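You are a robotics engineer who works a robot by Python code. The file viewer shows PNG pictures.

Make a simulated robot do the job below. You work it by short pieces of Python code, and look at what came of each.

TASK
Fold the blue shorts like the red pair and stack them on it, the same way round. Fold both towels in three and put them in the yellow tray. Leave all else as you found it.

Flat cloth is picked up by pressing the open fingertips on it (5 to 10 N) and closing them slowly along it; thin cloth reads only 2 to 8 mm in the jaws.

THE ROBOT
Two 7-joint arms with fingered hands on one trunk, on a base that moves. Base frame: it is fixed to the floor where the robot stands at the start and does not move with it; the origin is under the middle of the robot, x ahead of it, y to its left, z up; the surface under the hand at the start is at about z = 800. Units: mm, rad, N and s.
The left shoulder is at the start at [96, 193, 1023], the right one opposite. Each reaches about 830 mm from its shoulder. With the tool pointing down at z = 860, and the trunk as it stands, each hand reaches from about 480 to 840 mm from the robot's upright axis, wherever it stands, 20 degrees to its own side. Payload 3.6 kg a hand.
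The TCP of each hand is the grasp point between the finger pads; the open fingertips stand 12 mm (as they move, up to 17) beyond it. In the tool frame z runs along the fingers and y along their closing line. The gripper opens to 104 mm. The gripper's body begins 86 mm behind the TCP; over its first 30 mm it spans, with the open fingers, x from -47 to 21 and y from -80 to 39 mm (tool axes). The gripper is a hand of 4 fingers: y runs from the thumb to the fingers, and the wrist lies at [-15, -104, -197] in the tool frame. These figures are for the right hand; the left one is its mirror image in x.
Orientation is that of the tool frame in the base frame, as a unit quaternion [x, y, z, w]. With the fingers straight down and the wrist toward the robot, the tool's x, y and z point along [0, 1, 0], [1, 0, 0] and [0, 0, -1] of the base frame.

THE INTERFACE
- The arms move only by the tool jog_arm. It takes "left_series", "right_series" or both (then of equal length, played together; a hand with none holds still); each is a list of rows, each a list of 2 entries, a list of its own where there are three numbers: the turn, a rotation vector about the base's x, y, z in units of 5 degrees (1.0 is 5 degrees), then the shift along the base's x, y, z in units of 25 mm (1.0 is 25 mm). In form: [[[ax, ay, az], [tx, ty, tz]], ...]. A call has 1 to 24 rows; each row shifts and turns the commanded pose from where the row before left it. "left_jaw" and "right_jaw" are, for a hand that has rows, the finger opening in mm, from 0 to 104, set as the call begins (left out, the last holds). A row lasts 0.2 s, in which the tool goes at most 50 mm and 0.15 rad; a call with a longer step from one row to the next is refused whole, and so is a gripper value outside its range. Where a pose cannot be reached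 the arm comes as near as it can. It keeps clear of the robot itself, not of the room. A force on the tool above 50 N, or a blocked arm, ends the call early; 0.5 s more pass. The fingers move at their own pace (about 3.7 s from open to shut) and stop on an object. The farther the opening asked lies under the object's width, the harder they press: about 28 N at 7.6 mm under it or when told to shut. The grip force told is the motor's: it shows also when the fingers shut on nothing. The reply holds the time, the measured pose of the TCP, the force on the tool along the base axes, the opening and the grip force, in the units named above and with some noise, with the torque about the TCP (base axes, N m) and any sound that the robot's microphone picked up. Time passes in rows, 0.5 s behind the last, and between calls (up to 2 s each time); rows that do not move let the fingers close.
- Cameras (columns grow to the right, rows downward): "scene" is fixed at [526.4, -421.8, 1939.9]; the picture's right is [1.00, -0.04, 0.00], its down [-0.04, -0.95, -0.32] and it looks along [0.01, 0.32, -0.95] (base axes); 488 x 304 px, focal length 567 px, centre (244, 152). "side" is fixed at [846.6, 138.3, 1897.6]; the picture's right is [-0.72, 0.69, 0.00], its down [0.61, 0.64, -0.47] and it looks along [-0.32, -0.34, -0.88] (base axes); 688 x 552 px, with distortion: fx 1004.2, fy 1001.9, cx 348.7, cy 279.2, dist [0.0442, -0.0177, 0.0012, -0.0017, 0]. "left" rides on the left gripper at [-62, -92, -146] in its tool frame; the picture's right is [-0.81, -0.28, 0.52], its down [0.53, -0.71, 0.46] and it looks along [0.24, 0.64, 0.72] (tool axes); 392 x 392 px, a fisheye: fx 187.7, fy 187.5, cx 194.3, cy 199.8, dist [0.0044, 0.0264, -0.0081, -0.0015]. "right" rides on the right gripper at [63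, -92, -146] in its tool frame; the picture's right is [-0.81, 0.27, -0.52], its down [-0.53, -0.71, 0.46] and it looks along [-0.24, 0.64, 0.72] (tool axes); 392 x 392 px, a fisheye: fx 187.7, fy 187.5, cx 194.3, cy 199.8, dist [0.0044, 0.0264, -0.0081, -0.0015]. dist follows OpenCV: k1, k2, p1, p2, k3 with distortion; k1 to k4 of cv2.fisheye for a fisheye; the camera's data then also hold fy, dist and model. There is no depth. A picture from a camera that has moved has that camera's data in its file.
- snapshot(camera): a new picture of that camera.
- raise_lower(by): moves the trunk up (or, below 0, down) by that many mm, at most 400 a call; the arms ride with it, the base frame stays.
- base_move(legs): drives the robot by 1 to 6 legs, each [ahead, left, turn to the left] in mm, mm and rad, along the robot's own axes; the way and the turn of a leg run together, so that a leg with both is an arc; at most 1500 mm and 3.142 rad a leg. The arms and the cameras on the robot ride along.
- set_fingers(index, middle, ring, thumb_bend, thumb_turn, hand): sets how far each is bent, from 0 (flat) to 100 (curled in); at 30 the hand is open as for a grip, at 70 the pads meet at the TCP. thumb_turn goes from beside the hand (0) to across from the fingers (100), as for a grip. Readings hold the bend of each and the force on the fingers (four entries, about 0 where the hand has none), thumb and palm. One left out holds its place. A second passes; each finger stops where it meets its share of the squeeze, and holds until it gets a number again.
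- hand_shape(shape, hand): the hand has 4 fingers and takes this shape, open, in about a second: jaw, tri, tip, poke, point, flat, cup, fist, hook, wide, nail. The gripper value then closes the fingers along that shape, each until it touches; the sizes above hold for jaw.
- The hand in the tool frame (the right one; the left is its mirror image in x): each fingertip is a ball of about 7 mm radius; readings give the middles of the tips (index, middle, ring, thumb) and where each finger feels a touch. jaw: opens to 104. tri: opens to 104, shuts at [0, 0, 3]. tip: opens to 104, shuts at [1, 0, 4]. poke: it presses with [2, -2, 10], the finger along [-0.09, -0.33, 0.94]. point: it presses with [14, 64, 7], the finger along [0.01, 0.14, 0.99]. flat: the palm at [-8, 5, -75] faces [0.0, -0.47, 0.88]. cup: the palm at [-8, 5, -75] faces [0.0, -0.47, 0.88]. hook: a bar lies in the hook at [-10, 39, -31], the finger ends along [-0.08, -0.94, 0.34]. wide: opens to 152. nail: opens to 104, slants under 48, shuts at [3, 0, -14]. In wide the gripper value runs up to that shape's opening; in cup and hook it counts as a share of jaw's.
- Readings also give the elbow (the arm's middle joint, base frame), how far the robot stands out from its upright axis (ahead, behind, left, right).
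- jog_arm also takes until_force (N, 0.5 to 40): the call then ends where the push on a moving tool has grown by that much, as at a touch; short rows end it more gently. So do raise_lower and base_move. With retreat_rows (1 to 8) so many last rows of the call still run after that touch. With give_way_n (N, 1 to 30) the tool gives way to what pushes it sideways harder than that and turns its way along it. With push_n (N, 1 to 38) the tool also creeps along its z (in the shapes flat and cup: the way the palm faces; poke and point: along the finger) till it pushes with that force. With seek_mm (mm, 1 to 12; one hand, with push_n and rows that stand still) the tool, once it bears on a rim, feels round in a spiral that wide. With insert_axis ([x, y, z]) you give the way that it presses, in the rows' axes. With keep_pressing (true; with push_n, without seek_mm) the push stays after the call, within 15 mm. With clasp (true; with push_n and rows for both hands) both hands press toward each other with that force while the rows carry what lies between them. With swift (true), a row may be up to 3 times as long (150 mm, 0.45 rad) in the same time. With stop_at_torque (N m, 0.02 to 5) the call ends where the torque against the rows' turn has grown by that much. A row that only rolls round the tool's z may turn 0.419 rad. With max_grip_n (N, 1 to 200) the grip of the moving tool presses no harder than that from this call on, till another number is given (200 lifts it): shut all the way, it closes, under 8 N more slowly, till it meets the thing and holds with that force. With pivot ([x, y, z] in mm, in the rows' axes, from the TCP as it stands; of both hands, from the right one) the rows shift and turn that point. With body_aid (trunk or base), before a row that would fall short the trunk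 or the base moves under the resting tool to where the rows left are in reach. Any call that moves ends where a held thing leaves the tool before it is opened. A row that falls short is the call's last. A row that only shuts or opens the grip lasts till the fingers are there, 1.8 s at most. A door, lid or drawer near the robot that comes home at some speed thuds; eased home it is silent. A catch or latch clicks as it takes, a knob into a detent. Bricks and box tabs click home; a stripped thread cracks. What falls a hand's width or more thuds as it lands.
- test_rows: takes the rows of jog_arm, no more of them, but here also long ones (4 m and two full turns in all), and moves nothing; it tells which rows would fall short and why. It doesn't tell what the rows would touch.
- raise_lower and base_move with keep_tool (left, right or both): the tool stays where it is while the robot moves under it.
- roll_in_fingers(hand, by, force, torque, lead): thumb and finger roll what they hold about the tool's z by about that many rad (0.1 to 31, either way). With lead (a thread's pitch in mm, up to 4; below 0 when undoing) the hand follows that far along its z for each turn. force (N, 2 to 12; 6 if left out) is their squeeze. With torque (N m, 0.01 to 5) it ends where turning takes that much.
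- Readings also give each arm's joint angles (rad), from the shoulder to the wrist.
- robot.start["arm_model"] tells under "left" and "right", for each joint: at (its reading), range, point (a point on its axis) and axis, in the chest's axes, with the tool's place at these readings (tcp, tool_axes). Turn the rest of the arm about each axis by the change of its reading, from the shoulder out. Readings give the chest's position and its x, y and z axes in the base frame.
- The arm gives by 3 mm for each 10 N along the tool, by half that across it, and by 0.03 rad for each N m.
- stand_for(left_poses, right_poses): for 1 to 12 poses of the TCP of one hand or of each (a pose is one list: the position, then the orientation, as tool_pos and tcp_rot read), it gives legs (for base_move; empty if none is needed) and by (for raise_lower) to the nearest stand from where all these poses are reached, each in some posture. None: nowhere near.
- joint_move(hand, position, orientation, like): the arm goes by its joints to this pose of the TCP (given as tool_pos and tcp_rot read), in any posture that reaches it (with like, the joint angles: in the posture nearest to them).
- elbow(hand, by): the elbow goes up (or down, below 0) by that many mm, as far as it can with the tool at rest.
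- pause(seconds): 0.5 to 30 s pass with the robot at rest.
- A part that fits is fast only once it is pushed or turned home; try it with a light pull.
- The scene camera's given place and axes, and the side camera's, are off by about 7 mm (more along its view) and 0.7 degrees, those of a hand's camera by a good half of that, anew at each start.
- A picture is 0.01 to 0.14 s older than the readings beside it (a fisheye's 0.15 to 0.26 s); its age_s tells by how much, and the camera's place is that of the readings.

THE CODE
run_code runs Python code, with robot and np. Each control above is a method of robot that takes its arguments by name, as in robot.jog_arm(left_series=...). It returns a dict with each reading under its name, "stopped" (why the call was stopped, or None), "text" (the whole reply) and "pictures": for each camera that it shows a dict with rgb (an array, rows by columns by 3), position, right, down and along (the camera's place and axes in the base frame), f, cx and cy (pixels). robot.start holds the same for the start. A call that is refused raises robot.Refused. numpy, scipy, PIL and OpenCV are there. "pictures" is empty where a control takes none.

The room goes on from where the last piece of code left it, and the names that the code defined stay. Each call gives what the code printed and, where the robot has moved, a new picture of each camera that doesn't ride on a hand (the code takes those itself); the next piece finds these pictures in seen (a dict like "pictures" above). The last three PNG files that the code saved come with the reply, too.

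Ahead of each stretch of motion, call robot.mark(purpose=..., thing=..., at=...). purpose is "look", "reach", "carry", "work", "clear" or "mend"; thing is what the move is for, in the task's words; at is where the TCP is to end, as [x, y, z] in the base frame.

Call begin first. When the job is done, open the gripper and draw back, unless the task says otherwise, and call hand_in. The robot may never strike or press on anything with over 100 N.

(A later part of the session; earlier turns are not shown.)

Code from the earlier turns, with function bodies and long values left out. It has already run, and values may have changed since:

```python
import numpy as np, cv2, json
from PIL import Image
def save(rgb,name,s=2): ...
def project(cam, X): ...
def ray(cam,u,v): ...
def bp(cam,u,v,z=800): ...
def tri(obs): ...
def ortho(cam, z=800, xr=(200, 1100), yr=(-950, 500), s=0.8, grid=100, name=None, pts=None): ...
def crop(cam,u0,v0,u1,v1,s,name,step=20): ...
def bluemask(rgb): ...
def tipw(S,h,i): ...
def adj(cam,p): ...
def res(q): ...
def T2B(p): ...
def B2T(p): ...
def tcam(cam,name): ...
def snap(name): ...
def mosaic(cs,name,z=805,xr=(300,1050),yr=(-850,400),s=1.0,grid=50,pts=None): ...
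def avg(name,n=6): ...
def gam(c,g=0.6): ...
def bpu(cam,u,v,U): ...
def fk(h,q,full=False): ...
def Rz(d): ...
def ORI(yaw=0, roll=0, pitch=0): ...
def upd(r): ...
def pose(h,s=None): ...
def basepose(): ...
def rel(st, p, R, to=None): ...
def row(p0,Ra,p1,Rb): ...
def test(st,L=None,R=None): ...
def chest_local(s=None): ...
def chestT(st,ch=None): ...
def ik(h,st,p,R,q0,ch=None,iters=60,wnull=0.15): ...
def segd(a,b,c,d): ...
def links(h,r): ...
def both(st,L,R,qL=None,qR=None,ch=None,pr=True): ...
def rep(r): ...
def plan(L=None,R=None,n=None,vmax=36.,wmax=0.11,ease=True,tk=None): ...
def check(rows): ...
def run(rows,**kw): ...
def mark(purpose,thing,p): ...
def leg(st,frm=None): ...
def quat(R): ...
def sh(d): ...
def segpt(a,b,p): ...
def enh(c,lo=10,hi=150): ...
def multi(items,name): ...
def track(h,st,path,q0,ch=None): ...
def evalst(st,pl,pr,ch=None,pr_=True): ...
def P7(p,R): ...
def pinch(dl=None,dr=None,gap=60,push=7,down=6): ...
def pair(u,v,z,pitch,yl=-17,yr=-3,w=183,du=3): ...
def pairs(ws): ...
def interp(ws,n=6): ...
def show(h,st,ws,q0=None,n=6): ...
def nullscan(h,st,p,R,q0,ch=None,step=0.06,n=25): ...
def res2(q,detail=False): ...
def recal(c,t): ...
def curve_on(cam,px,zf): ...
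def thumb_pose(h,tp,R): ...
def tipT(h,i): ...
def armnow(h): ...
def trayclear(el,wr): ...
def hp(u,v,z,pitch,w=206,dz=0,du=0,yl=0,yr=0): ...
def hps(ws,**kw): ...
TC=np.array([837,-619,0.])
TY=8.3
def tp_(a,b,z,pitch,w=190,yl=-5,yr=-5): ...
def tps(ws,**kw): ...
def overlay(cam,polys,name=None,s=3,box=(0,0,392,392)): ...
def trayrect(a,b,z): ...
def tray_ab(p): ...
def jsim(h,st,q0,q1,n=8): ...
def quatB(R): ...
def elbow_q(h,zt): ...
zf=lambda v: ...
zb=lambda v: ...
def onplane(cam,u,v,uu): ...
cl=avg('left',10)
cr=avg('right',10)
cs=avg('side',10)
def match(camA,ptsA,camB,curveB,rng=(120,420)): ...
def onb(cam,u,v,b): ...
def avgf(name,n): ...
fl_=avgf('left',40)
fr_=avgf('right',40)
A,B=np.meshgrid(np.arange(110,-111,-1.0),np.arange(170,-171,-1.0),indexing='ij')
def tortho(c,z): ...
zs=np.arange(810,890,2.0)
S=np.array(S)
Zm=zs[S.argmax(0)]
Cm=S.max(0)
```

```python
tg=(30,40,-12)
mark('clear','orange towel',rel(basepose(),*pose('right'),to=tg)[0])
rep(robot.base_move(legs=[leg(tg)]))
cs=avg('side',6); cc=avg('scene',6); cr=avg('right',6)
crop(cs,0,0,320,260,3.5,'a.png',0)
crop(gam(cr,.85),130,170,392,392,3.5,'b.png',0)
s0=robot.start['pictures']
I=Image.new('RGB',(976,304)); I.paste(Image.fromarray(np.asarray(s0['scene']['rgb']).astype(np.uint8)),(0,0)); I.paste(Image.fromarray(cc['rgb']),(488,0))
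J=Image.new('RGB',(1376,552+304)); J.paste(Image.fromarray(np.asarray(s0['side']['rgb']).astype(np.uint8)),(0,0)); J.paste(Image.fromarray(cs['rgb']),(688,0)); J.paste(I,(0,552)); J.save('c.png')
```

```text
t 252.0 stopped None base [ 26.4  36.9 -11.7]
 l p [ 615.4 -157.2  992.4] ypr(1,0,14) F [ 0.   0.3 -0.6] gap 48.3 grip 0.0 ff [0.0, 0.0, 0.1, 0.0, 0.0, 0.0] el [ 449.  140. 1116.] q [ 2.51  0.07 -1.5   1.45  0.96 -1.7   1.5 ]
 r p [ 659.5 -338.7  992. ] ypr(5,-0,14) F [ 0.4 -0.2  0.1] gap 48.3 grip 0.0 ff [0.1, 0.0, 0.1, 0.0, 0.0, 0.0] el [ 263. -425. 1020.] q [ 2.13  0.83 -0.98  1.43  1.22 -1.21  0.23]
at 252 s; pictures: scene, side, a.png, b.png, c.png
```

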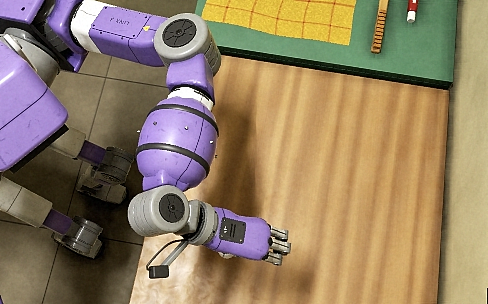

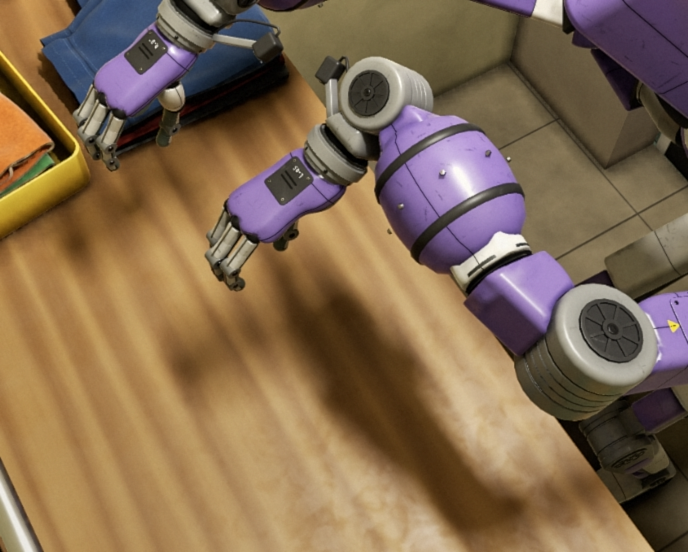

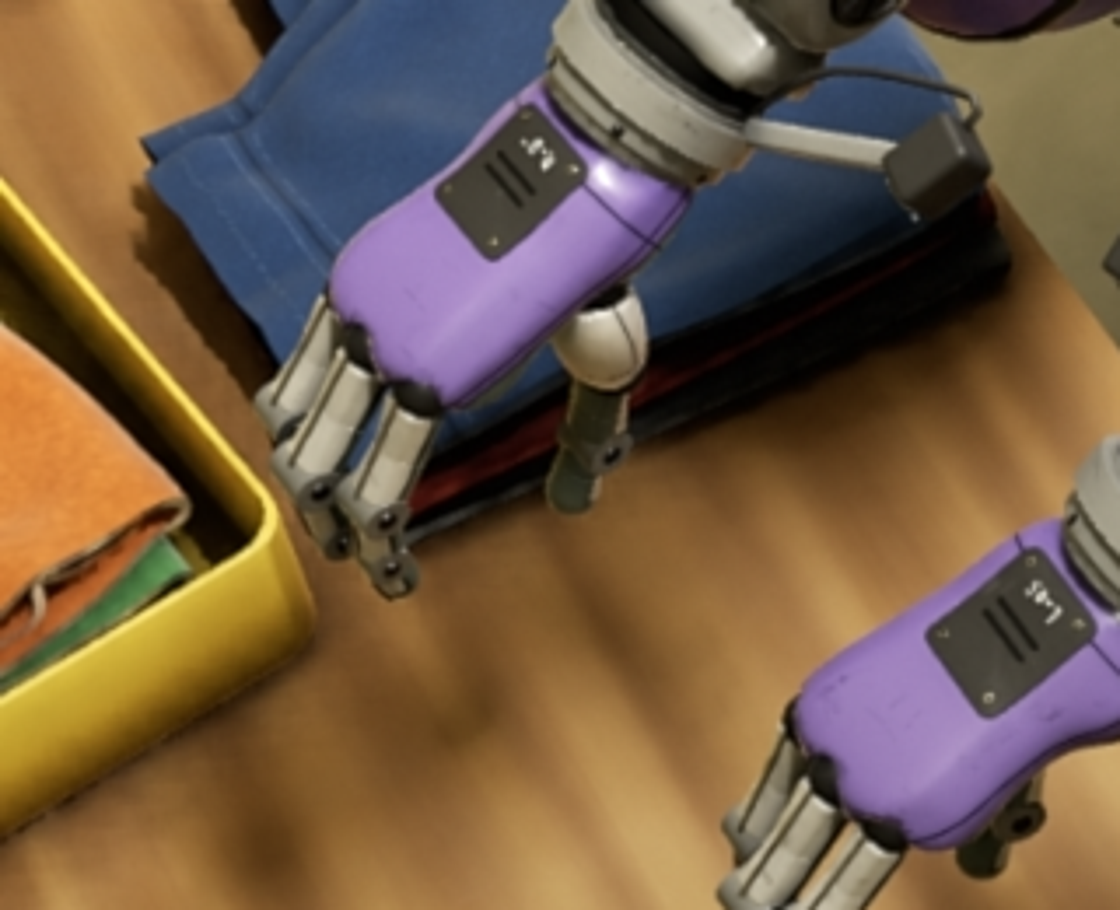

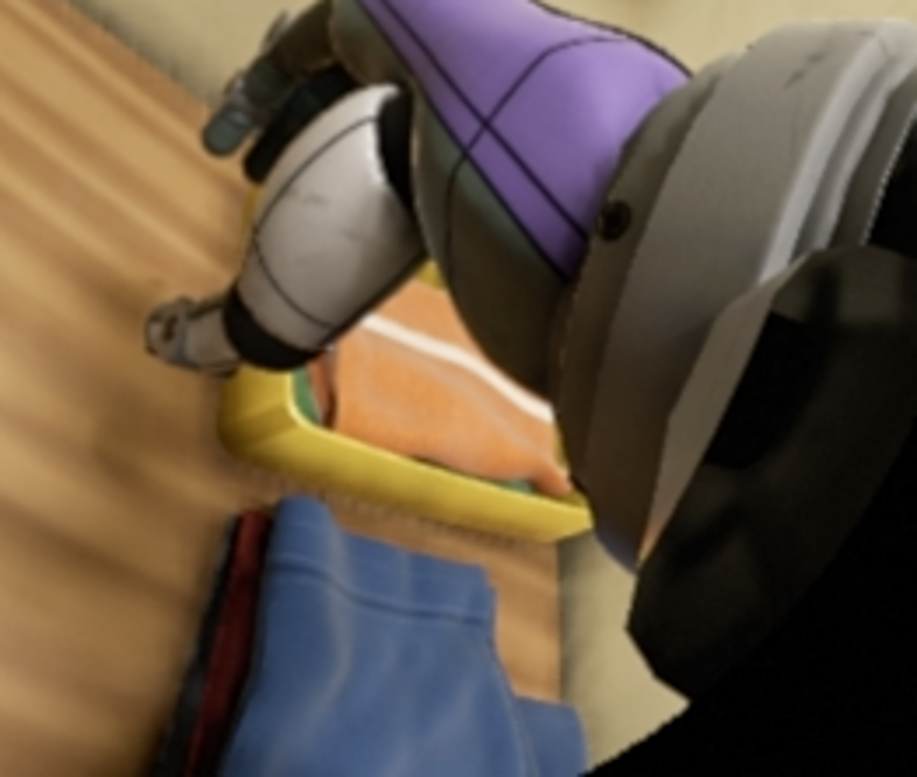

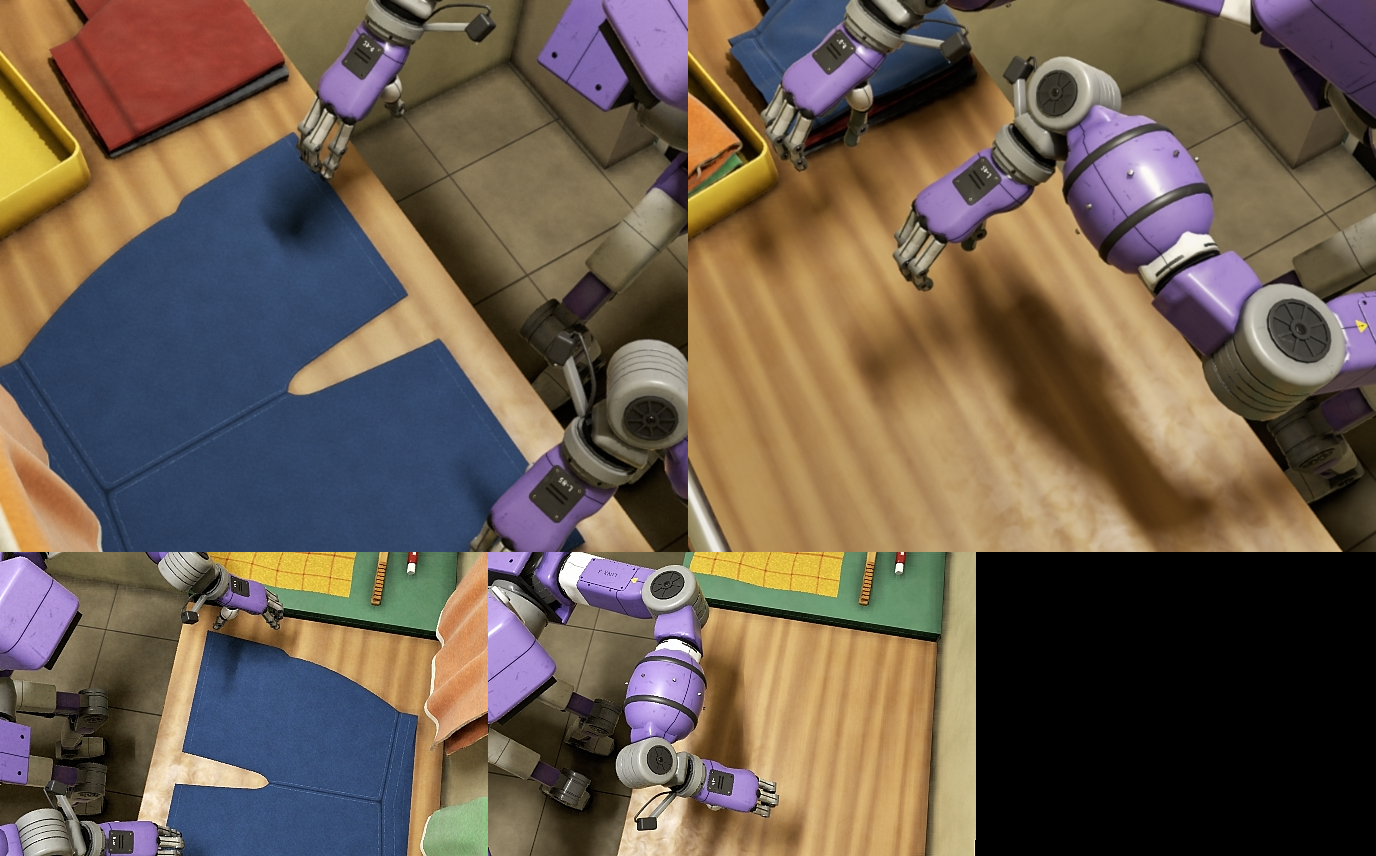

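Request:
hand_in()

```text
Handed in.
```

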